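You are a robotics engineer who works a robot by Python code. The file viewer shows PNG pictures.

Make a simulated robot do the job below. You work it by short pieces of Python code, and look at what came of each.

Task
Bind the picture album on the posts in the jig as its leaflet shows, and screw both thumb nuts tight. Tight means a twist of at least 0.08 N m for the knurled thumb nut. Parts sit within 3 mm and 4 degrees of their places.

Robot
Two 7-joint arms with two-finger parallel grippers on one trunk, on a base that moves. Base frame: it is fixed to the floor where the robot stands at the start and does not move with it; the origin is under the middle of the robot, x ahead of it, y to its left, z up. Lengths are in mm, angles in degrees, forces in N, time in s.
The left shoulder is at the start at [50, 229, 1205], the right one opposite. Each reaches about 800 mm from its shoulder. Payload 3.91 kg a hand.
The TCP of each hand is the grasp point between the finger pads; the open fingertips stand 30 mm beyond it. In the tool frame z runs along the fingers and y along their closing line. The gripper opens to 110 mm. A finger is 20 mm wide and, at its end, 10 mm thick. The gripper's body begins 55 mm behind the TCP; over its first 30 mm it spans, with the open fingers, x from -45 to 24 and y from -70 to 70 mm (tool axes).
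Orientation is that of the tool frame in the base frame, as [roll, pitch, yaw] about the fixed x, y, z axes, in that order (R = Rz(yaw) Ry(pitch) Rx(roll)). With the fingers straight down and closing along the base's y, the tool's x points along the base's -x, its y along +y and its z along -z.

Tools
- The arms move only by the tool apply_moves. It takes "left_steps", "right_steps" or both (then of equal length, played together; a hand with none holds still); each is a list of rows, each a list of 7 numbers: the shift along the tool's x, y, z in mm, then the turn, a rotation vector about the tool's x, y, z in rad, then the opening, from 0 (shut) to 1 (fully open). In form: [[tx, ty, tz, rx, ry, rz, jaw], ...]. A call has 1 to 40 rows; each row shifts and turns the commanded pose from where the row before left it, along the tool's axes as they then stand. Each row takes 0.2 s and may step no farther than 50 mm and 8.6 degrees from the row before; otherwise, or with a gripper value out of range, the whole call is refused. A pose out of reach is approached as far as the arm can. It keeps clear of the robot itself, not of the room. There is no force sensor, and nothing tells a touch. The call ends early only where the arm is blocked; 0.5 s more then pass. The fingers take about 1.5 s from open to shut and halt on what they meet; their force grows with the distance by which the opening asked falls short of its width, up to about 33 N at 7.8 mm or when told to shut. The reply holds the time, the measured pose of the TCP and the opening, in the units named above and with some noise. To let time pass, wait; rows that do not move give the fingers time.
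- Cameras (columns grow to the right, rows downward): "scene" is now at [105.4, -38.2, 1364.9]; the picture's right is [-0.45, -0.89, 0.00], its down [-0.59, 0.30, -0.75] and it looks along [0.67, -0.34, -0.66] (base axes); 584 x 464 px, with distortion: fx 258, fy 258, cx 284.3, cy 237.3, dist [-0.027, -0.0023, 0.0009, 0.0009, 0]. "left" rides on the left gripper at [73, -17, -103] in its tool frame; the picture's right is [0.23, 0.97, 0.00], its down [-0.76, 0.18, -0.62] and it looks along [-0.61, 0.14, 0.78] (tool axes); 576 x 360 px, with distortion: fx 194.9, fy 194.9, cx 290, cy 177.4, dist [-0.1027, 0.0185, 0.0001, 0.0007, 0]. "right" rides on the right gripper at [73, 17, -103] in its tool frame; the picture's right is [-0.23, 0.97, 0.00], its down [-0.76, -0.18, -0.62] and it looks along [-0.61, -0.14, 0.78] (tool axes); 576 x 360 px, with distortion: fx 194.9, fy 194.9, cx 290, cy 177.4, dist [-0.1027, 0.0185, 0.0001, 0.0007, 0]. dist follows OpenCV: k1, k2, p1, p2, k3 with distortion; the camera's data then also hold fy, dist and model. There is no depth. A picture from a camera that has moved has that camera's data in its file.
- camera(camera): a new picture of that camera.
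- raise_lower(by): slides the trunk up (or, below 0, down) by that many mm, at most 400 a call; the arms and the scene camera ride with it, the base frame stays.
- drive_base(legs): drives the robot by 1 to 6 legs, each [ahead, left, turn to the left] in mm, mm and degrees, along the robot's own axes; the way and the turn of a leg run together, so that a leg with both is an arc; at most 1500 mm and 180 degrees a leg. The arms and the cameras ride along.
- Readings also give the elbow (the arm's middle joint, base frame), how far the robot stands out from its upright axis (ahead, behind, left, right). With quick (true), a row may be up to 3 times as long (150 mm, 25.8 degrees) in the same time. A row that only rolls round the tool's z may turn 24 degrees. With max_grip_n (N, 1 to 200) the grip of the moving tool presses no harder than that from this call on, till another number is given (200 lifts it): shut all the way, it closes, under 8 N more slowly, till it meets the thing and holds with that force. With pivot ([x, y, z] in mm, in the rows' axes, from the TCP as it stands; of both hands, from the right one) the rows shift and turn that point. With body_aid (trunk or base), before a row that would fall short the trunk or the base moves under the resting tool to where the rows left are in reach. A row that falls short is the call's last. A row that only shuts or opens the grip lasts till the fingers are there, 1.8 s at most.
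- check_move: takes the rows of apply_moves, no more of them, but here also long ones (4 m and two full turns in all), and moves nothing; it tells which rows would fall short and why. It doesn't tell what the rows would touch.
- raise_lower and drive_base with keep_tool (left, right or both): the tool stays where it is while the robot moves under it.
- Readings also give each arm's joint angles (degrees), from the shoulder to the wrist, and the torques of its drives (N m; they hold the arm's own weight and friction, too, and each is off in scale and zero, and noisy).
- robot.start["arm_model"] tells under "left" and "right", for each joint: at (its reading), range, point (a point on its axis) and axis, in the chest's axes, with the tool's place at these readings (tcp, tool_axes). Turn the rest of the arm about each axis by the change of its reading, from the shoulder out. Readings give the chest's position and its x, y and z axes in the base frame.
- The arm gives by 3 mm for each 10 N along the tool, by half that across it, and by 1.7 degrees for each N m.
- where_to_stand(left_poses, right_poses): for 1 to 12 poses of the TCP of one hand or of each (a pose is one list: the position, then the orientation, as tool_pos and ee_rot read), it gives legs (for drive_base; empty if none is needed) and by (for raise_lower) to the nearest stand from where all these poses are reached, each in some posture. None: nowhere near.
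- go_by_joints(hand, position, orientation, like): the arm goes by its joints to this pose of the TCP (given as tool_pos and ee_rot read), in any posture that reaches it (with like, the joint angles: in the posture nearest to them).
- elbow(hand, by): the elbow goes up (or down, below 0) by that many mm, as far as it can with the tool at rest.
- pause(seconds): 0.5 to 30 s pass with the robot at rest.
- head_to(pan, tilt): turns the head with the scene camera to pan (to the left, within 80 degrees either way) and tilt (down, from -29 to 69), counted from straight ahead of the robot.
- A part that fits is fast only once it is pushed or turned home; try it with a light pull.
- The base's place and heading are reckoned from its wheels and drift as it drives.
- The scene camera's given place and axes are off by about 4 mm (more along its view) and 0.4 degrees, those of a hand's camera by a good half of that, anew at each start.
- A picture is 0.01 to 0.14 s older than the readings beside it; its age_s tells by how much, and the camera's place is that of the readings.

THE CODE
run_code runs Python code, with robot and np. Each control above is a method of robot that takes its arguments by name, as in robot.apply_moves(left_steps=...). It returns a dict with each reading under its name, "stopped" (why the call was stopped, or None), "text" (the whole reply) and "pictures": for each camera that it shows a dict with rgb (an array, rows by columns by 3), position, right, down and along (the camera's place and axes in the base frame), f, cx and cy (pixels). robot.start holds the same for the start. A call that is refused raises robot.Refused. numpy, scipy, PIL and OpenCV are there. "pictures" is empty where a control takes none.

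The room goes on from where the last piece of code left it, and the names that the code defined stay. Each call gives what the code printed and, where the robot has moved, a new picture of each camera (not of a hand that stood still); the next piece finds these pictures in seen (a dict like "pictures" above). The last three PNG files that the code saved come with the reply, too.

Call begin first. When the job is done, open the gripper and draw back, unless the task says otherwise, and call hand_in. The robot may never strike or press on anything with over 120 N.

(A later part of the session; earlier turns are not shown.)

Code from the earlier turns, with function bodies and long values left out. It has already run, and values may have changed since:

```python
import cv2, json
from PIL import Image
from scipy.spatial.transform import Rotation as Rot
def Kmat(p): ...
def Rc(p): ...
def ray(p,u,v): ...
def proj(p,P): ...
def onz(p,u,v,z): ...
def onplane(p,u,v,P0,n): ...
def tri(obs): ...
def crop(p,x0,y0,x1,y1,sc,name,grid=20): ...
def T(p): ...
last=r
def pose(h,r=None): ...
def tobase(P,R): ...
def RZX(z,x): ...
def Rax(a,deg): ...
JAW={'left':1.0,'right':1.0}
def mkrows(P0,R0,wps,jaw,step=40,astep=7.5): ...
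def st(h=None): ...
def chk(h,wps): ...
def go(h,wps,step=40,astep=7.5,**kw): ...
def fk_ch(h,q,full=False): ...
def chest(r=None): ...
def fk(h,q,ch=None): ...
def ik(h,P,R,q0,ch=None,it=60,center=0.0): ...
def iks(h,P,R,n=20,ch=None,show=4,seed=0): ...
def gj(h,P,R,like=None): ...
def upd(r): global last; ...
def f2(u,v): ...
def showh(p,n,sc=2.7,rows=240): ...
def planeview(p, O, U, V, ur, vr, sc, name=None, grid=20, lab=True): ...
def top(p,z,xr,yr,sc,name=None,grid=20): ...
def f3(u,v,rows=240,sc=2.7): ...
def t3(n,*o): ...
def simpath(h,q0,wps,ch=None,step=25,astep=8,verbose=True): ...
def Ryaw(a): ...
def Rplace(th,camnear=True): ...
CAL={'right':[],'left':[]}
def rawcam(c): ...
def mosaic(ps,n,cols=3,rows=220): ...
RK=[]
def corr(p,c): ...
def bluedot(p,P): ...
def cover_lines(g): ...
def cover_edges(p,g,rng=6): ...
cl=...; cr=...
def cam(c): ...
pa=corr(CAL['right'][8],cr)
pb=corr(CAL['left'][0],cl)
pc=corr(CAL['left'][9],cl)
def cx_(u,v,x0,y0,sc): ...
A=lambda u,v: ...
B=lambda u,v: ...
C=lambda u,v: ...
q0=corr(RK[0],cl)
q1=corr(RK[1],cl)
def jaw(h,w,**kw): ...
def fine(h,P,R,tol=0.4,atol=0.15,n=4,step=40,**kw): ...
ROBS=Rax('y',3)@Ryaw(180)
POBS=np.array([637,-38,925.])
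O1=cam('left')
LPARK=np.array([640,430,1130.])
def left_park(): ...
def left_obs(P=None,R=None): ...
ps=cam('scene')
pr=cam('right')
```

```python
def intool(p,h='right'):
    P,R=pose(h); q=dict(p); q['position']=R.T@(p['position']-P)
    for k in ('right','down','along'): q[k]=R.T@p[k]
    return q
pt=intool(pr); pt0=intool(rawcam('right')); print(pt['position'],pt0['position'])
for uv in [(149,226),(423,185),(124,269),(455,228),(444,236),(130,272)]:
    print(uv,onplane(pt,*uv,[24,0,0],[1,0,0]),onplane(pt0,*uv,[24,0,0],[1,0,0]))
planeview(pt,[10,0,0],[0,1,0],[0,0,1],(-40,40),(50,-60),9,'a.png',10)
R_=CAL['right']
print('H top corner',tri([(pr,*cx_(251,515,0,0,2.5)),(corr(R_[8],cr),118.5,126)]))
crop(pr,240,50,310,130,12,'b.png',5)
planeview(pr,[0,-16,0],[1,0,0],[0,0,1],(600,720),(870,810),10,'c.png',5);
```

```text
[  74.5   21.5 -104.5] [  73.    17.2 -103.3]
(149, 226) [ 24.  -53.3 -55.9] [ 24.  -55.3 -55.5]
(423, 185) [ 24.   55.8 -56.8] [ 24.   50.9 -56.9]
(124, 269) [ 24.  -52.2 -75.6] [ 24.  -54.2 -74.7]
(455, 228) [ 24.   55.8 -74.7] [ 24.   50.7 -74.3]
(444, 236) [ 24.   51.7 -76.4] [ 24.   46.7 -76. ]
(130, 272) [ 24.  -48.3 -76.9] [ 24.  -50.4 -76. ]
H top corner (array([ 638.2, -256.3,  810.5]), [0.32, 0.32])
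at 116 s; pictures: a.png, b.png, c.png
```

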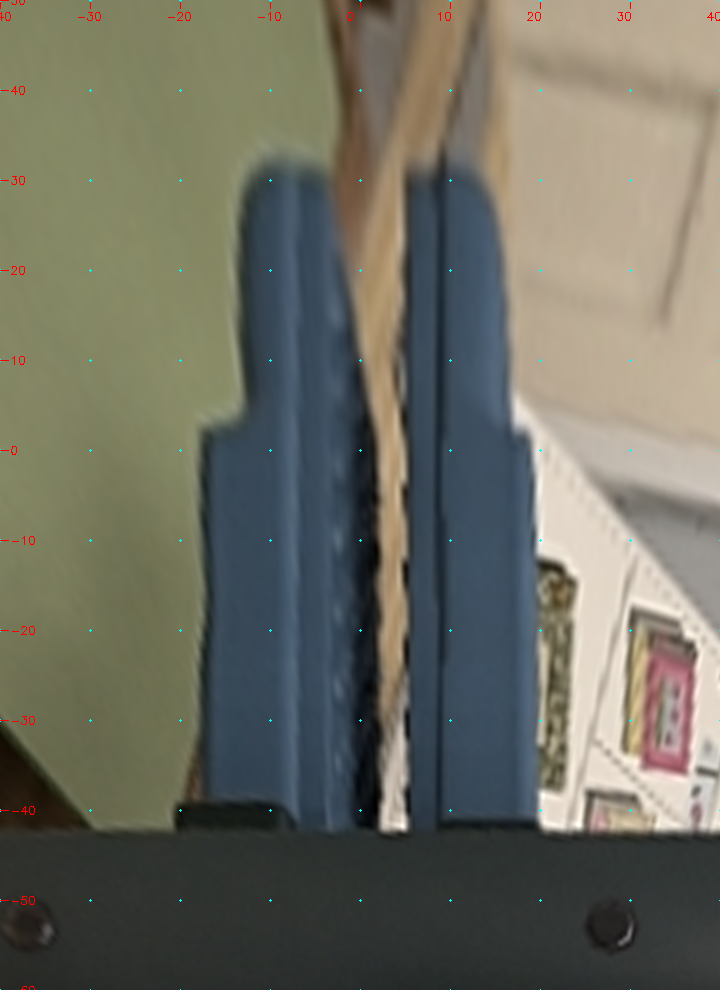

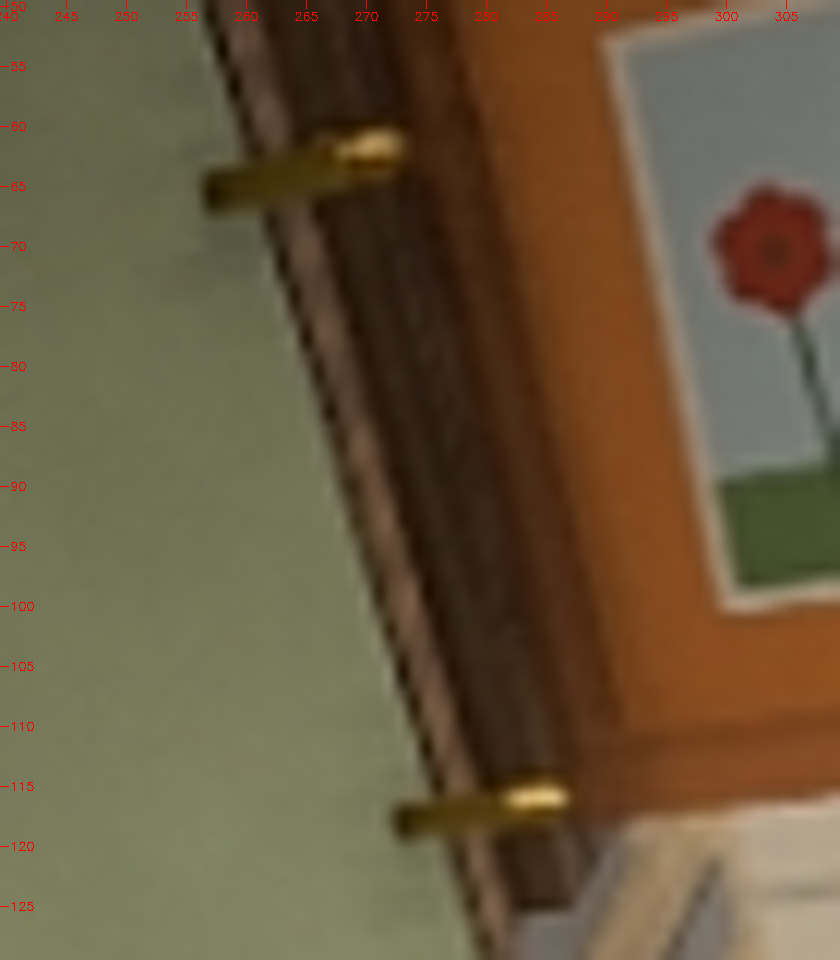

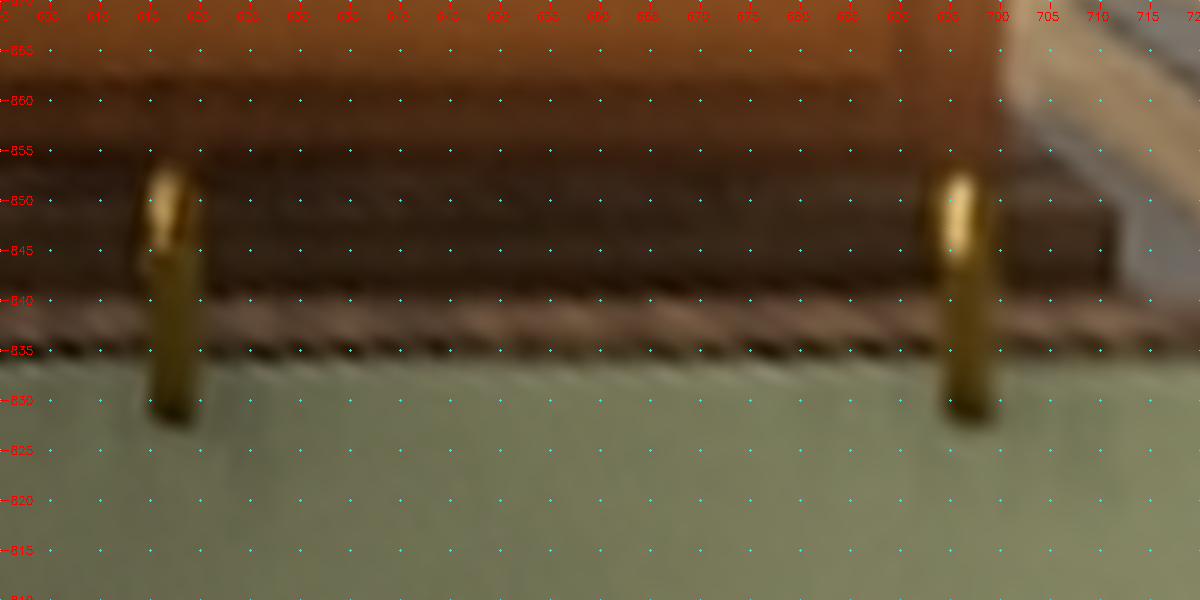

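```python
jaw('right',22)
wps=[([660,-220,1000],Rplace(20)),([660,-200,1100],Ryaw(0)),([660,-80,1110],Ryaw(90)),([658,146,1100],Ryaw(180.5)),([658,146,1045],Ryaw(180.5))]
chk('right',wps)
r=go('right',wps); print(fine('right',np.array([658,146,1045.]),Ryaw(180.5))); st('right')
pr=cam('right'); top(pr,1001,(570,750),(90,200),6,'a.png',10);
```

```text
every row is in reach
[ 1.  -0.8 -0.1]
right P [ 659.   145.2 1044.9] z [-0.002, 0.003, -1.0] x [1.0, 0.005, -0.002] w 21.9 q [89.6, -4.6, -84.2, 88.2, 89.5, -95.6, -87.4] elb [ 654.1 -152.4 1202.2]
at 127 s; pictures: scene, right, a.png
```

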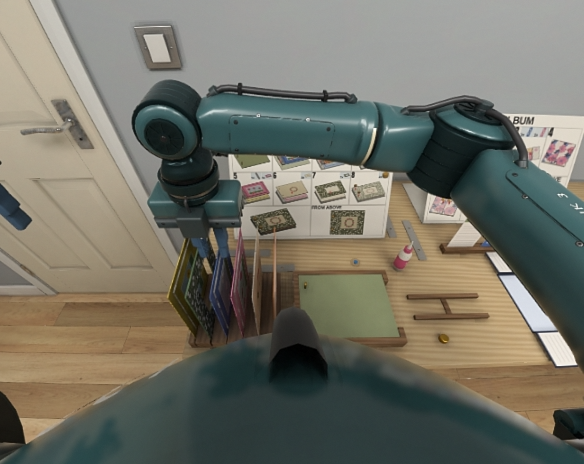

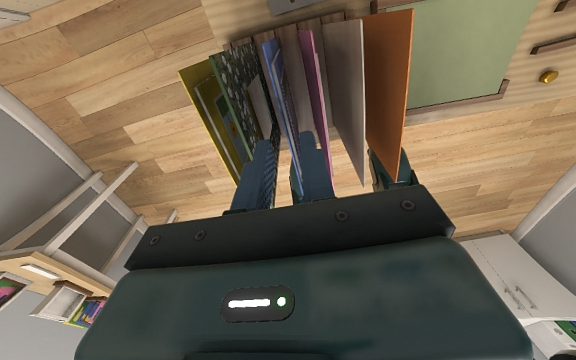

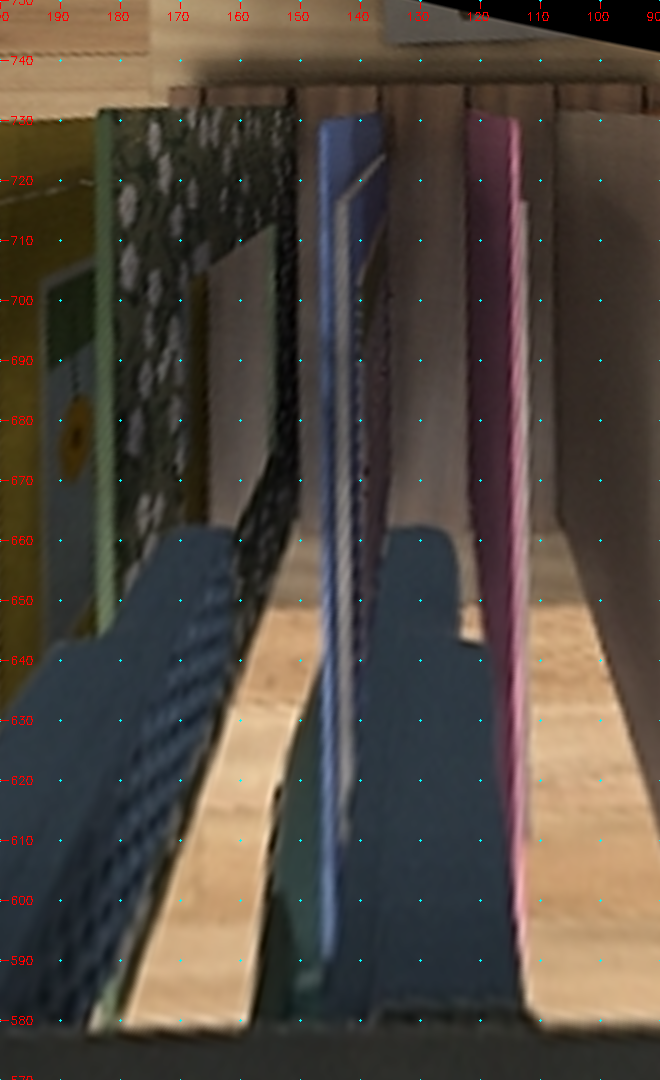

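```python
Pp=np.array([658.5,145.7,1003.]); Rp=Ryaw(180.4)
r=go('right',[(Pp,Rp)],step=15); print(fine('right',Pp,Rp,n=2))
pr=cam('right'); 
jaw('right',0); st('right')
pr2=cam('right')
a=top(pr,1001,(570,750),(110,180),6,None,10);b=top(pr2,1001,(570,750),(110,180),6,None,10)
Image.fromarray(np.hstack([a,b])).save('a.png')
```

```text
[-1.6  0.5  1.2]
right P [ 656.9  146.2 1004.2] z [0.009, 0.0, -1.0] x [1.0, 0.014, 0.009] w 2.6 q [85.8, -4.1, -87.8, 89.5, 85.3, -92.3, -87.3] elb [ 653.4 -158.5 1183.6]
at 130 s; pictures: scene, right, a.png
```

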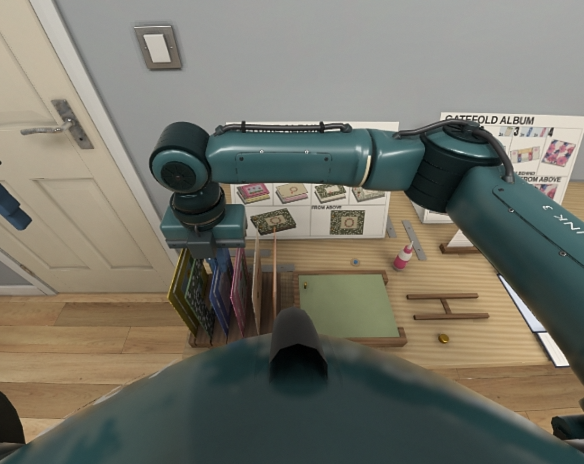

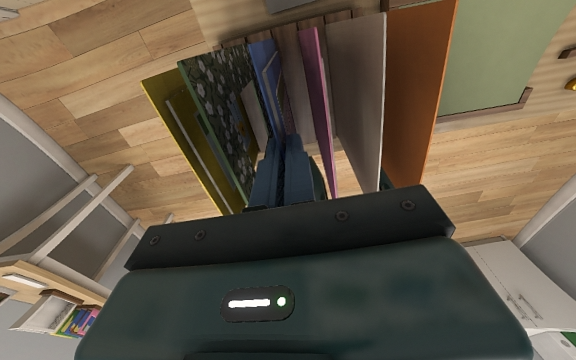

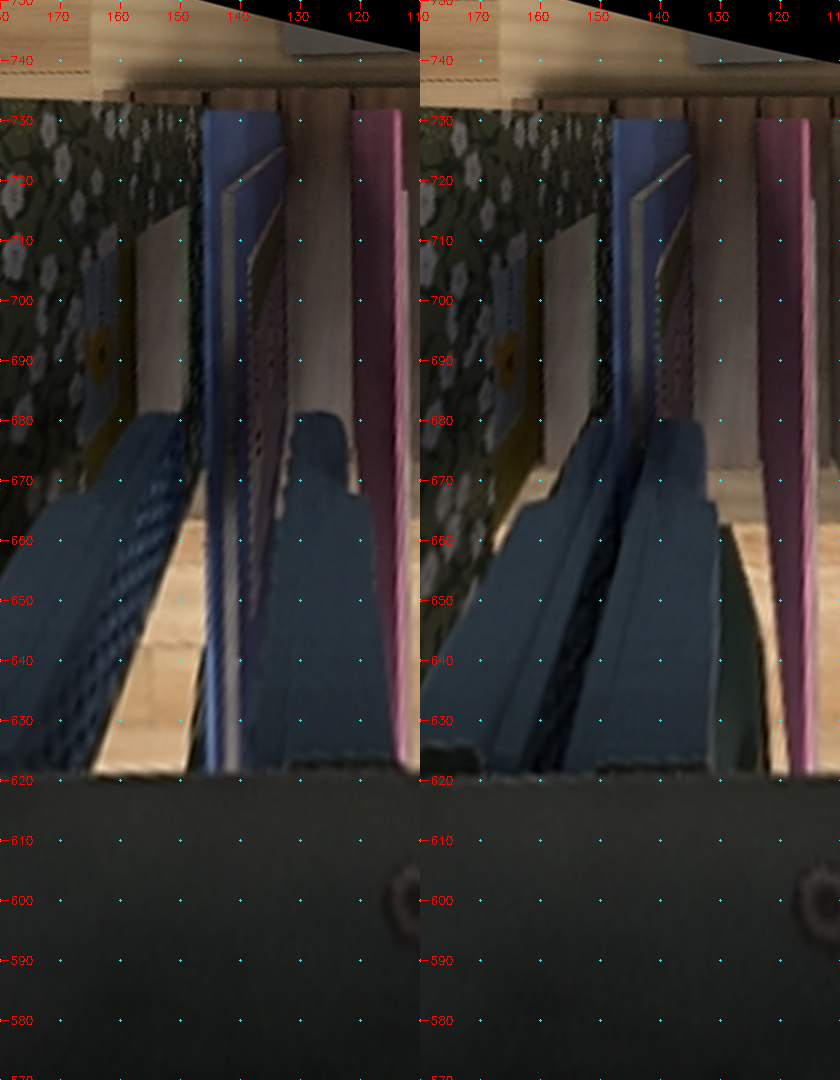

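```python
def shift(a,b,box):
    x0,y0,x1,y1=box; f=lambda p:cv2.cvtColor(p['rgb'][y0:y1,x0:x1],cv2.COLOR_RGB2GRAY).astype(np.float32)
    W=np.eye(2,3,dtype=np.float32); cv2.findTransformECC(f(a),f(b),W,cv2.MOTION_TRANSLATION,(3,100,1e-6),None,3); return np.round(W[:,2],2).tolist()
print(pr['position'],pr2['position'],np.round(pr['along'],4).tolist(),np.round(pr2['along'],4).tolist())
print('near',shift(pr,pr2,(310,10,470,120)),'far',shift(pr,pr2,(10,130,150,260)))
```

```text
[ 731.8  123.6 1108.6] [ 730.5  126.2 1107.7] [-0.6049, 0.1446, -0.7832] [-0.6061, 0.1403, -0.7828]
near [0.75, 0.5799999833106995] far [-1.7899999618530273, -1.190000057220459]
at 130 s; pictures: none, as the robot has not moved
```

```python
p0=rawcam('right')
for i in range(5):
    rr=upd(robot.pause(seconds=0.5)); p=rawcam('right'); q=intool(p); P,R=pose('right')
    print(P,q['position'],np.round(q['along'],4).tolist(),p['age_s'],shift(p0,p,(310,10,470,120)),list(rr['pictures'].keys()))
q=intool(T(seen['right']));print('seen',q['position'],np.round(q['along'],4).tolist())
rr=jaw('right',0); print(list(rr['pictures'].keys()), pose('right')[0])
for k,v in rr['pictures'].items():
    if k=='right': q=intool(T(v));print(q['position'],np.round(q['along'],4).tolist())
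q=intool(rawcam('right'));print(q['position'],np.round(q['along'],4).tolist())
```

```text
[ 656.9  146.3 1004.2] [  72.8   16.6 -101.7] [-0.6081, -0.1437, 0.7808] 0.037 [0.15000000596046448, -0.029999999329447746] []
[ 656.9  146.3 1004.2] [  72.7   16.6 -101.7] [-0.6079, -0.1439, 0.7808] 0.046 [0.20999999344348907, -0.0] []
[ 656.9  146.3 1004.2] [  72.7   16.6 -101.7] [-0.608, -0.144, 0.7808] 0.022 [0.20000000298023224, -0.03999999910593033] []
[ 656.9  146.3 1004.2] [  72.7   16.6 -101.7] [-0.608, -0.1441, 0.7808] 0.031 [0.1899999976158142, -0.029999999329447746] []
[ 656.9  146.3 1004.2] [  72.7   16.7 -101.7] [-0.6079, -0.1441, 0.7808] 0.04 [0.14000000059604645, -0.019999999552965164] []
seen [  72.7   16.6 -101.7] [-0.6081, -0.1432, 0.7808]
[] [ 656.9  146.3 1004.2]
[  72.7   16.7 -101.7] [-0.6079, -0.1441, 0.7808]
at 133 s; pictures: scene
```

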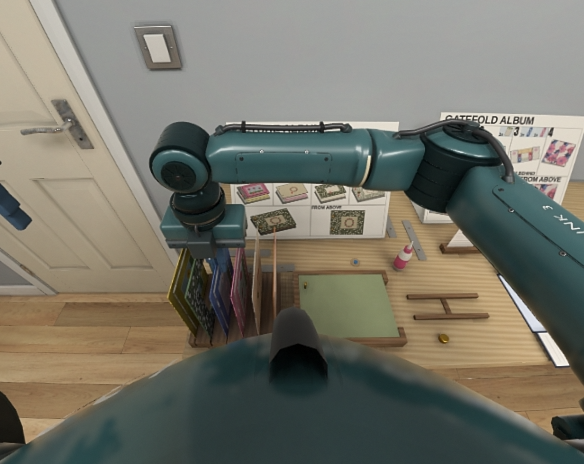

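```python
CMD={h:list(pose(h)) for h in ('left','right')}; NF={'left':1,'right':1}
def filt(h,gain=None):
    P,R=pose(h); NF[h]+=1; g=gain if gain is not None else max(1/NF[h],0.15)
    dP=P-CMD[h][0]; dr=Rot.from_matrix(CMD[h][1].T@R).as_rotvec()
    CMD[h]=[CMD[h][0]+g*dP,CMD[h][1]@Rot.from_rotvec(g*dr).as_matrix()]
def resync(h): CMD[h]=list(pose(h)); NF[h]=1
def dev(h):
    P,R=pose(h); return P-CMD[h][0], np.degrees(Rot.from_matrix(R@CMD[h][1].T).as_rotvec())
def go(h,wps,step=40,astep=7.5,f=True,v=True,**kw):
    P,R=CMD[h]; rows=mkrows(P,R,wps,JAW[h],step,astep); bad=False
    for i in range(0,len(rows),40):
        r=upd(robot.apply_moves(**{h+'_steps':rows[i:i+40]},**kw))
        if r['stopped'] or 'out of reach' in r['text']: bad=True;break
    if bad: resync(h); print('!! ended early at',pose(h)[0]); raise RuntimeError('move ended early')
    CMD[h]=[np.array(wps[-1][0],float),wps[-1][1]]
    d=dev(h)
    if v: print(h,'->',CMD[h][0],'dev',d[0],np.round(d[1],2).tolist())
    if f: filt(h)
    return r
def rel(h,d,**kw): return go(h,[(CMD[h][0]+np.array(d,float),CMD[h][1])],**kw)
def chk(h,wps):
    P,R=CMD[h]; rows=mkrows(P,R,wps,JAW[h],step=50,astep=8.5)
    if len(rows)>40: rows=mkrows(P,R,wps,JAW[h],step=150,astep=25)
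    r=robot.check_move(**{h+'_steps':rows}); print(r['text']); return r
def gj(h,P,R,like=None):
    p,o=tobase(P,R); kw={} if like is None else {'like':[float(x) for x in like]}
    r=upd(robot.go_by_joints(hand=h,position=p,orientation=o,**kw)); CMD[h]=[np.array(P,float),R]; NF[h]=4; print(dev(h)); return r
P0,R0=CMD['right']
wps=[(P0+[0,0,225],R0),([660,-40,1230],Ryaw(120)),([660,-170,1200],Ryaw(30)),([660,-200,1130],Ryaw(0)),([660,-200,990],Rplace(12))]
chk('right',wps); print(simpath('right',last['right_joint angles'],wps)[1:])
```

```text
every row is in reach
    [ 656.9  146.3 1229.2] q [ 120.   -6.  -83.   74.  117. -100.  -96.] elb [ 612. -145. 1357.] e 0.0 m 15
    [ 660.  -40. 1230.] q [126.  28. -92. 103. 124. -98. -43.] elb [ 577. -325. 1370.] e 0.0 m 17
    [ 660. -170. 1200.] q [ 128.   51.  -98.  114.  120. -100.   34.] elb [ 515. -427. 1330.] e 0.0 m 15
    [ 660. -200. 1130.] q [ 121.   59. -102.  121.  111.  -94.   62.] elb [ 501. -454. 1291.] e 0.0 m 21
    [ 660. -200.  990.] q [ 53.  79. -81. 105. 164. -59. -21.] elb [ 413. -499. 1158.] e 13.1 m 0
(0.0, np.float64(13.115251997104473))
at 133 s; pictures: scene
```

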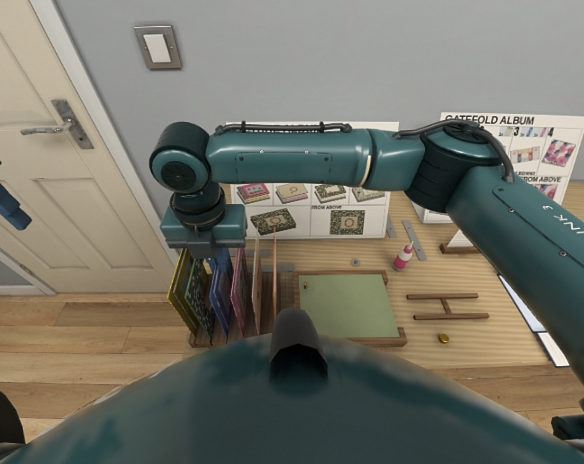

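```python
rel('right',[0,0,20],step=5); rel('right',[0,0,30],step=10); rel('right',[0,0,175],step=30); st('right')
```

```text
right -> [ 656.9  146.3 1024.2] dev [ 1.  -1.2 -0.7] [0.0, -0.1, 0.1]
right -> [ 657.4  145.7 1053.8] dev [ 0.5 -0.6 -1.1] [-0.0, 0.05, 0.05]
right -> [ 657.6  145.5 1228.5] dev [ 1.4  0.4 -0.4] [-0.0, 0.03, 0.03]
right P [ 659.   145.9 1228.1] z [0.009, 0.002, -1.0] x [1.0, 0.016, 0.009] w 2.6 q [115.3, -6.6, -78.1, 74.5, 112.2, -104.0, -94.2] elb [ 620.7 -139.9 1335.7]
at 137 s; pictures: scene, right
```

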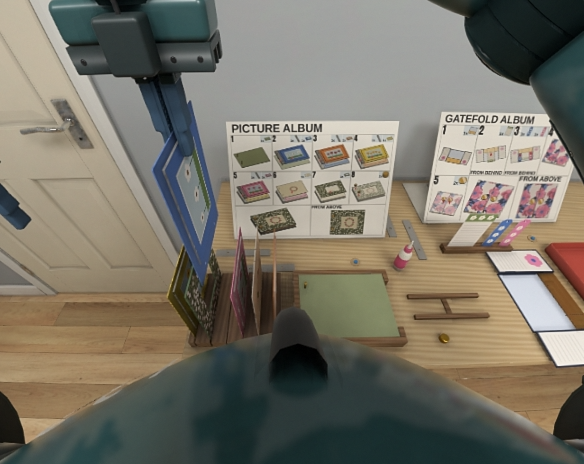

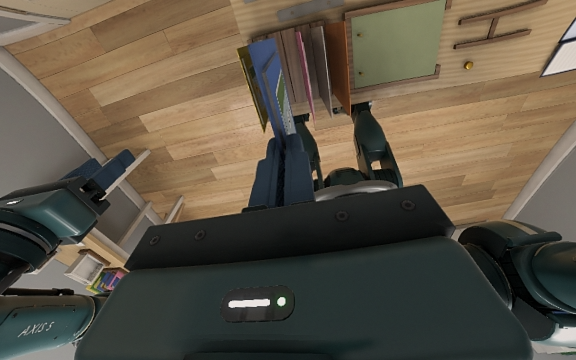

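```python
go('right',[([655,20,1230],Ryaw(140)),([640,-70,1230],Ryaw(90))],step=30,astep=6)
ps=cam('scene'); P,R=CMD['right']
planeview(ps,P,R[:,0],R[:,2],(90,-90),(-20,220),4.5,'a.png',10);
```

```text
right -> [ 640.  -70. 1230.] dev [-1.8 -1.  -1. ] [0.2, 0.2, -0.2]
at 140 s; pictures: scene, right, a.png
```

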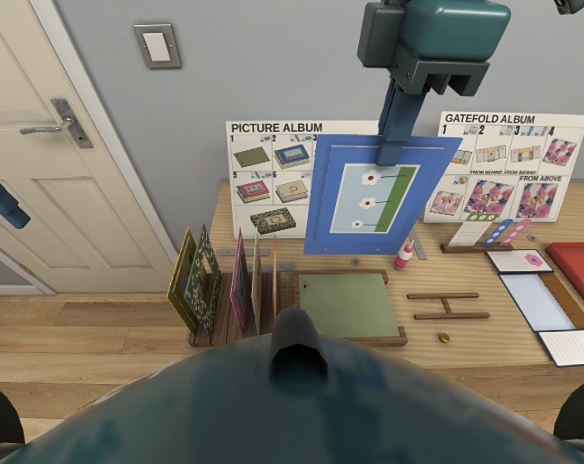

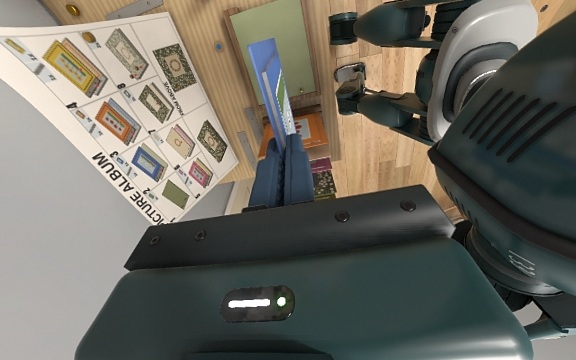

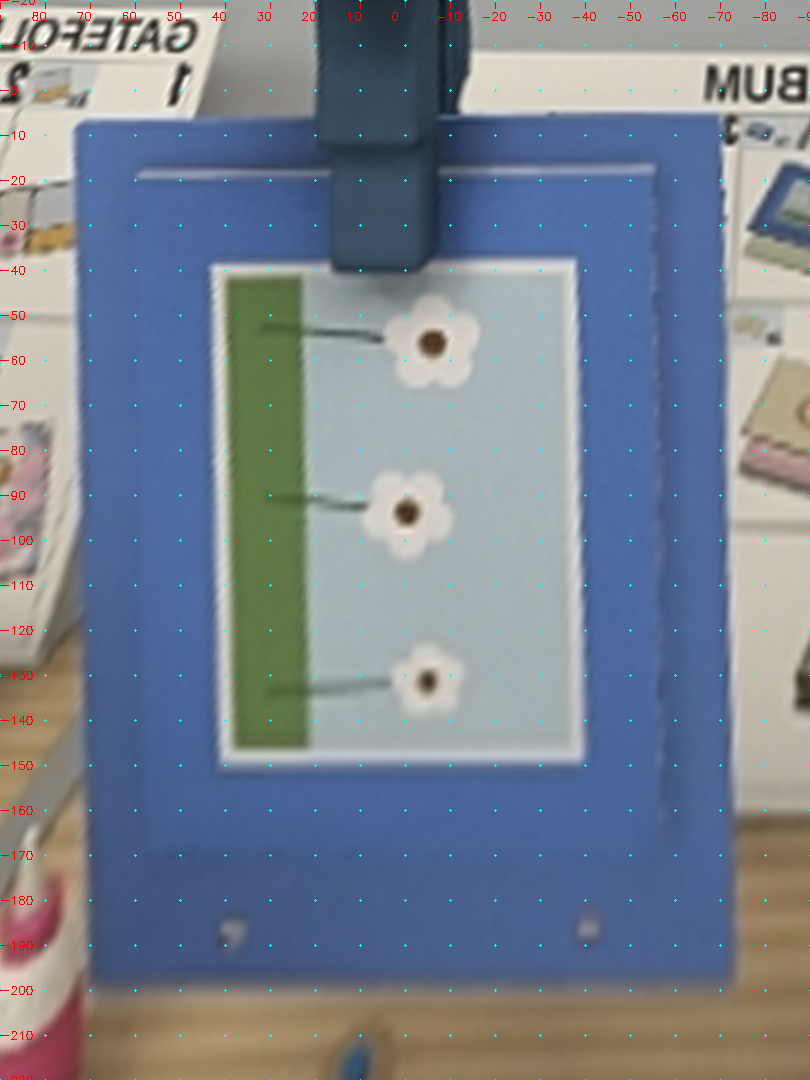

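```python
def Rpl(th=12,yaw=0.4,roll=0): return Rax('z',yaw)@Rplace(th)@Rax('z',roll)
HOLE=np.array([-1,0,184.])
def tcp_for(H,R,hole=None): return np.array(H,float)-R@(HOLE if hole is None else hole)
go('right',[([660,-170,1200],Ryaw(30)),([660,-210,1130],Ryaw(0)),([660,-220,1040],Rpl(40)),([660,-200,970],Rpl(12))],step=30,astep=6)
go('right',[(tcp_for([660,-16,872],Rpl()),Rpl())],step=20); st('right')
pr=cam('right'); crop(pr,220,20,340,160,7,'b.png',10)
left_obs(); O=cam('left')
top(O,872,(570,760),(-120,50),5,'a.png',10);
```

```text
right -> [ 660. -200.  970.] dev [-2.3  0.4 -0.9] [-0.0, 0.4, -0.5]
right -> [ 660.3 -196.   910.3] dev [-1.6  0.6 -2.1] [0.1, 0.2, -0.3]
right P [ 658.7 -195.4  908.2] z [-0.002, 0.979, -0.206] x [-1.0, -0.002, 0.003] w 2.6 q [33.9, 70.4, -68.5, 95.4, 160.8, -60.4, -27.2] elb [ 421.8 -484.1 1106.3]
left -> [637. -38. 925.] dev [-0.6 -0.7 -0.6] [0.2, 0.0, -0.01]
at 152 s; pictures: scene, right, left, b.png, a.png
```

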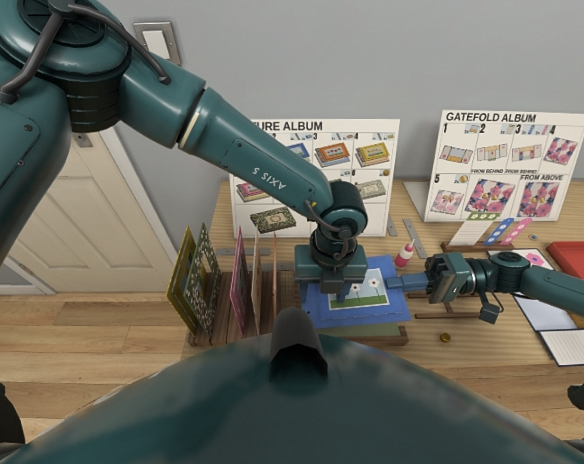

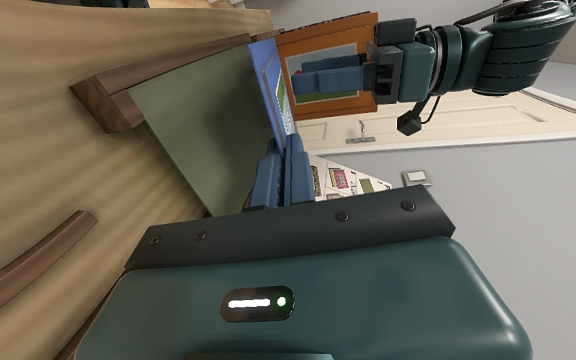

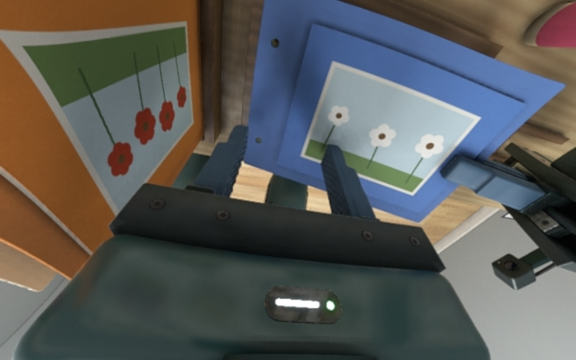

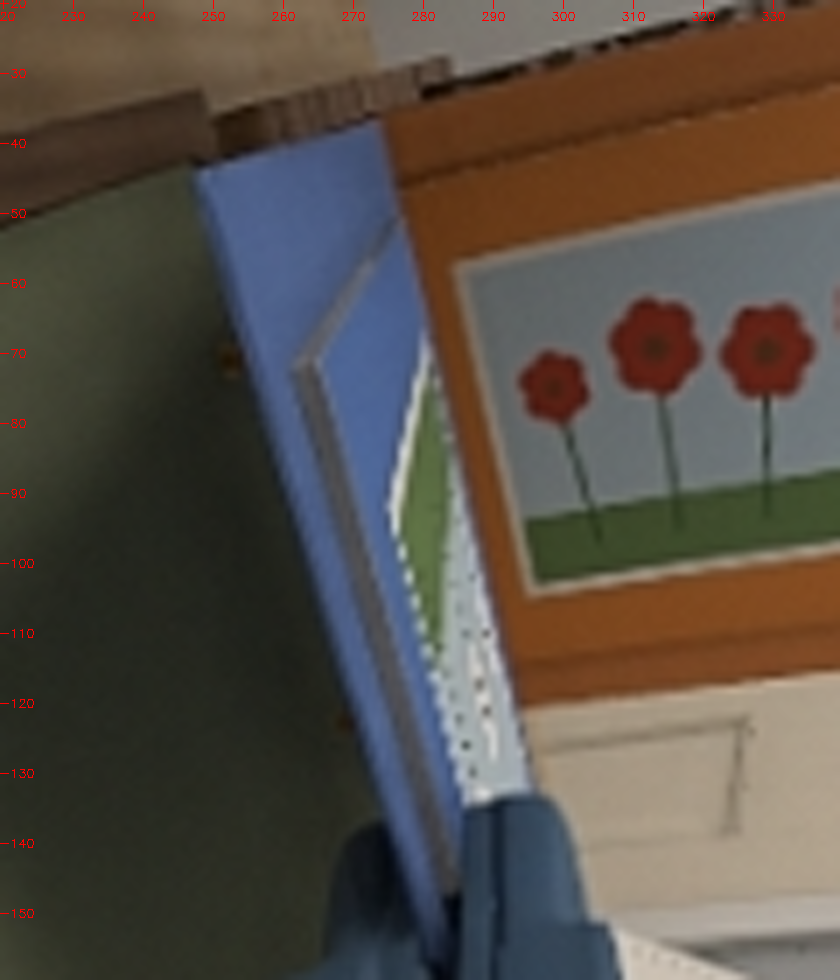

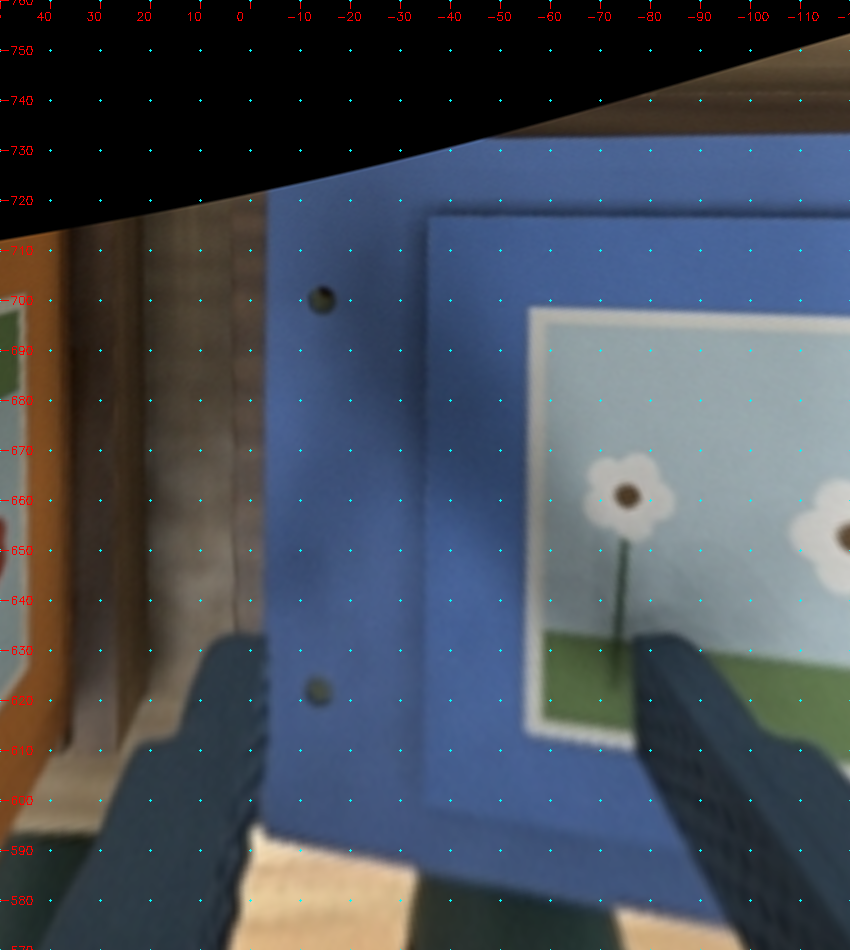

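```python
rel('right',[0,-22,-8],step=10)
O=cam('left'); top(O,861,(600,720),(-60,10),9,'a.png',5);
crop(O,245,20,325,160,7,'b.png',5)
```

```text
right -> [ 660.  -217.9  901.9] dev [-0.5  0.2 -1.9] [0.08, 0.17, -0.26]
at 153 s; pictures: scene, right, a.png, b.png
```

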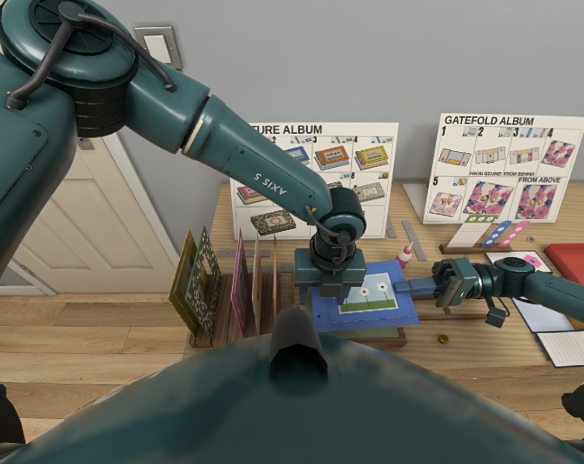

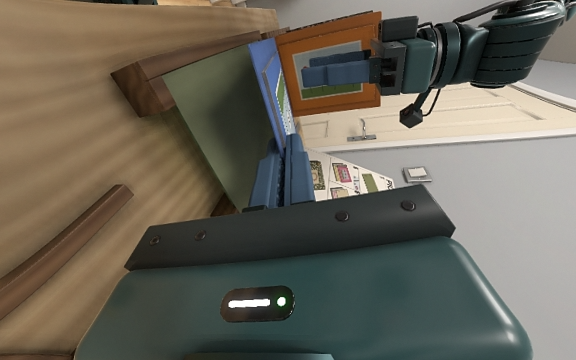

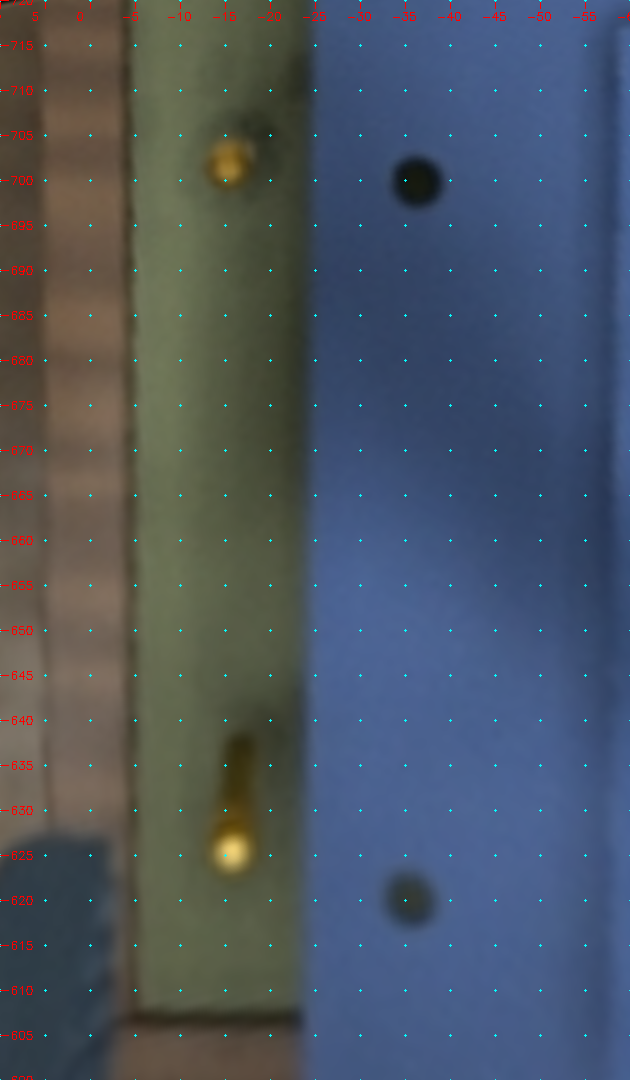

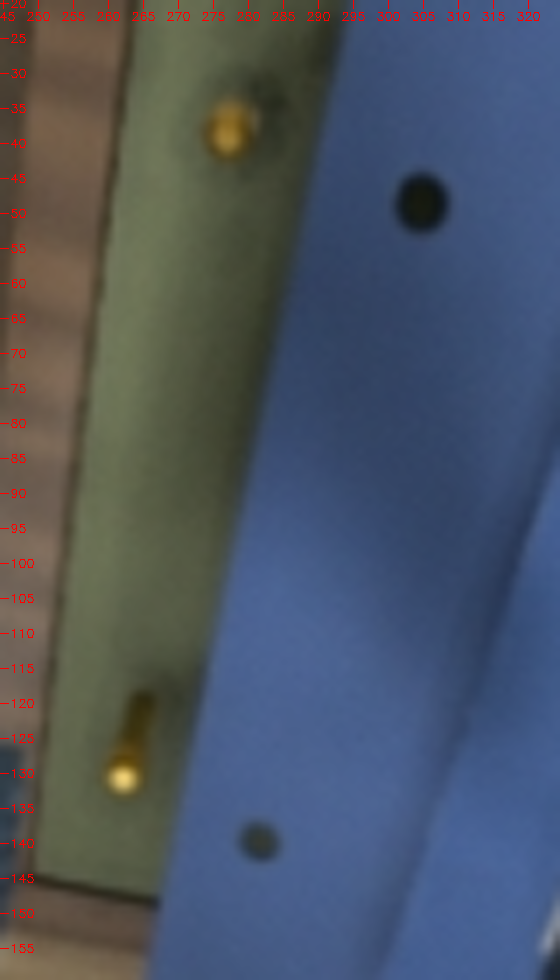

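```python
def spacing_pts(p,A,B,z0,d=80.):
    # two points seen on plane z0 -> true points given their spacing
    C=p['position']; A=np.array([*A,z0]);B=np.array([*B,z0]); k=d/np.linalg.norm(A-B)
    return C+(A-C)*k,C+(B-C)*k
def align(h,holes,posts,dz=0,off=(0,0),**kw):
    a=np.degrees(np.arctan2(*(posts[0]-posts[1])[[1,0]])-np.arctan2(*(holes[0]-holes[1])[[1,0]]))
    hc=(holes[0]+holes[1])/2; pc=(posts[0]+posts[1])/2; Q=Rax('z',a)
    tgt=np.array([pc[0]+off[0],pc[1]+off[1],hc[2]+dz]); P,R=CMD[h]
    print('turn %.2f shift'%a,tgt-hc)
    return go(h,[(tgt+Q@(P-hc),Q@R)],f=False,**kw)
holes=spacing_pts(O,(699.8,-36.3),(620.1,-35.6),861); posts=spacing_pts(O,(701.3,-15.3),(625.3,-15.8),861); print(holes,posts)
Oref=O
align('right',holes,posts,step=10); rel('right',[0,0,-4.5],f=False)
def lookfix(z,name='a.png',posts_=None):
    O=rawcam('left')
    for k in ('position','right','down','along'): O[k]=Oref[k]
    a=top(O,z,(605,715),(-40,10),9,None,5)
    for P in (posts if posts_ is None else posts_):
        cv2.circle(a,(int((10-P[1])*9),int((715-P[0])*9)),40,(255,255,255),1)
    Image.fromarray(a).save(name); print('static shift',shift(Oref,O,(90,40,200,190)))
    return O
O=lookfix(856)
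```

```text
(array([699.7, -36.3, 860.4]), array([619.7, -35.6, 860.4])) (array([700.5, -14.9, 852.3]), array([620.5, -15.4, 852.3]))
turn 0.88 shift [ 0.8 20.9  0. ]
right -> [ 663.5 -197.   901.7] dev [-1.  -0.4  0. ] [-0.23, 0.24, -0.1]
right -> [ 663.5 -197.   897.2] dev [-2.1  1.6 -2.3] [-0.13, 0.24, -0.1]
static shift [0.5799999833106995, -0.6399999856948853]
at 155 s; pictures: scene, right, a.png
```

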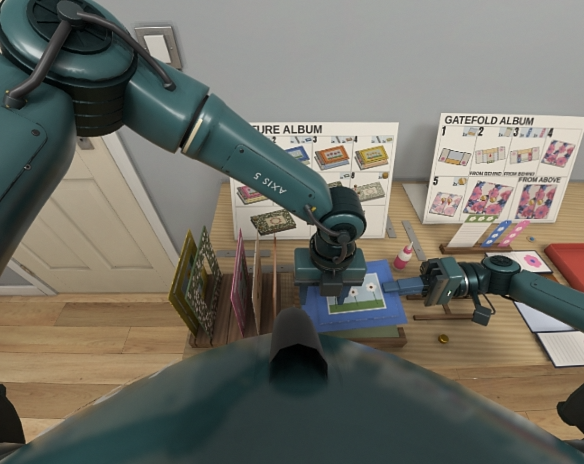

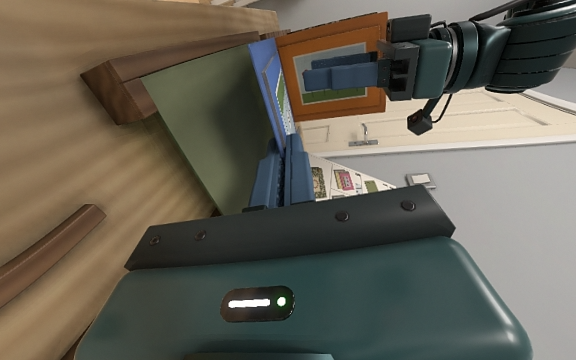

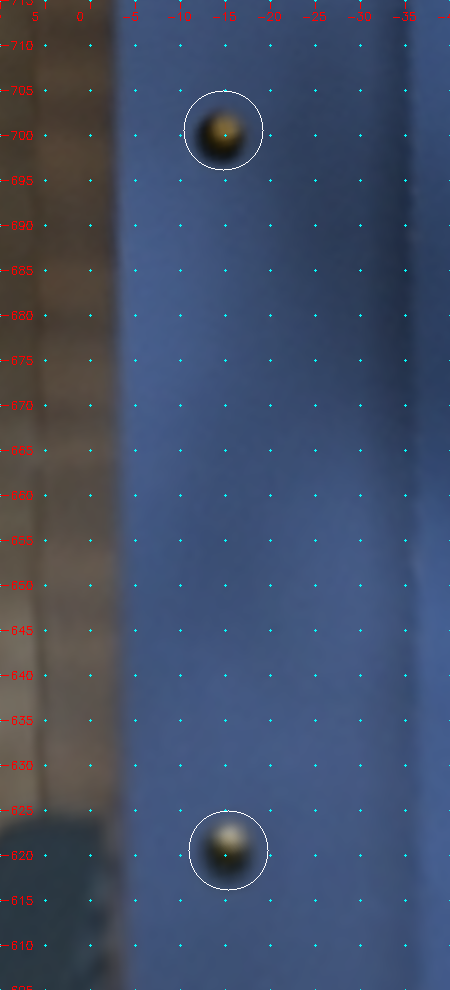

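```python
rel('right',[0.2,-0.3,-9],step=3,f=False)
O=lookfix(847); pr=cam('right'); crop(pr,220,20,340,160,7,'b.png',10); print(last['right_joint torques'])
```

```text
right -> [ 663.7 -197.3  888.2] dev [-1.2 -0.2 -1.6] [-0.13, 0.24, -0.1]
static shift [0.7799999713897705, -0.4399999976158142]
[6.93, 7.67, 4.89, 2.08, 0.91, -0.32, 0.06]
at 156 s; pictures: scene, right, a.png, b.png
```

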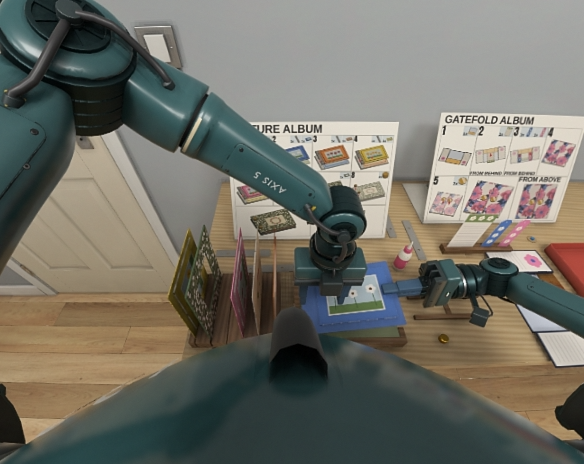

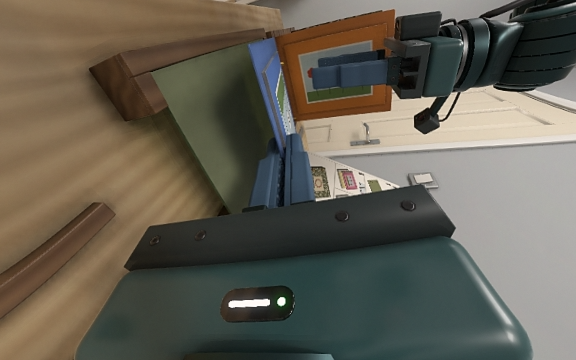

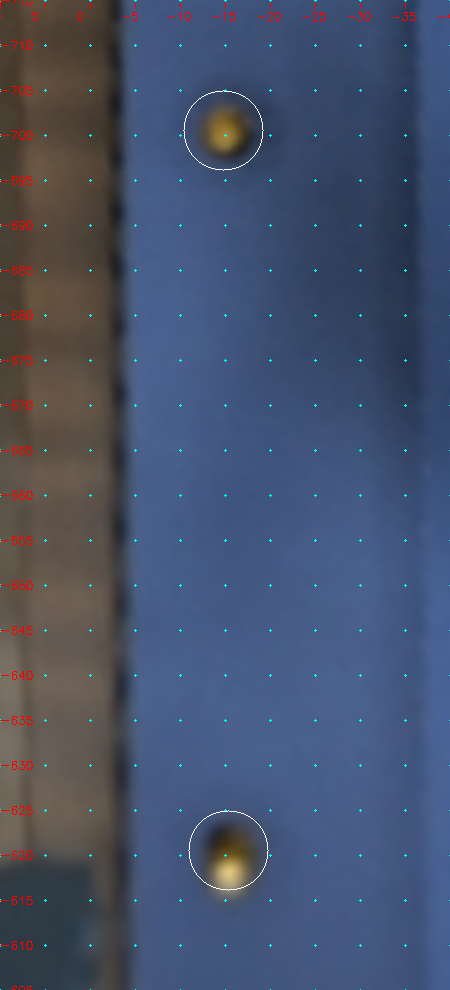

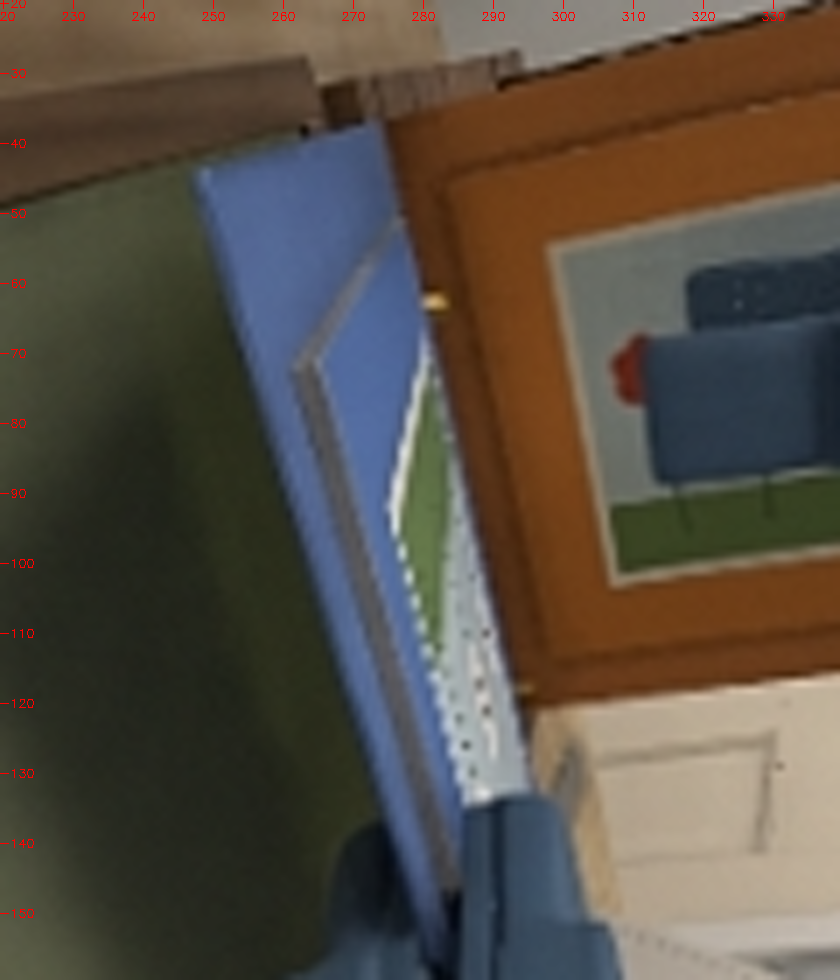

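```python
rel('right',[0,0,-14],step=4,f=False); print(last['right_joint torques'])
jaw('right',12); jaw('right',35); jaw('right',56)
pr=cam('right'); crop(pr,160,20,340,220,5,'b.png',10)
rel('right',[0,-40,0],step=5,f=False)
O=lookfix(827)
```

```text
right -> [ 663.7 -197.3  874.2] dev [-0.8  1.5  0.2] [-0.13, 0.24, -0.1]
[7.76, 7.93, 4.95, 2.32, 0.84, -0.23, 0.09]
right -> [ 663.7 -237.3  874.2] dev [-0.   0.7 -0.6] [-0.13, 0.24, -0.1]
static shift [0.6800000071525574, -0.4300000071525574]
at 161 s; pictures: scene, right, b.png, a.png
```

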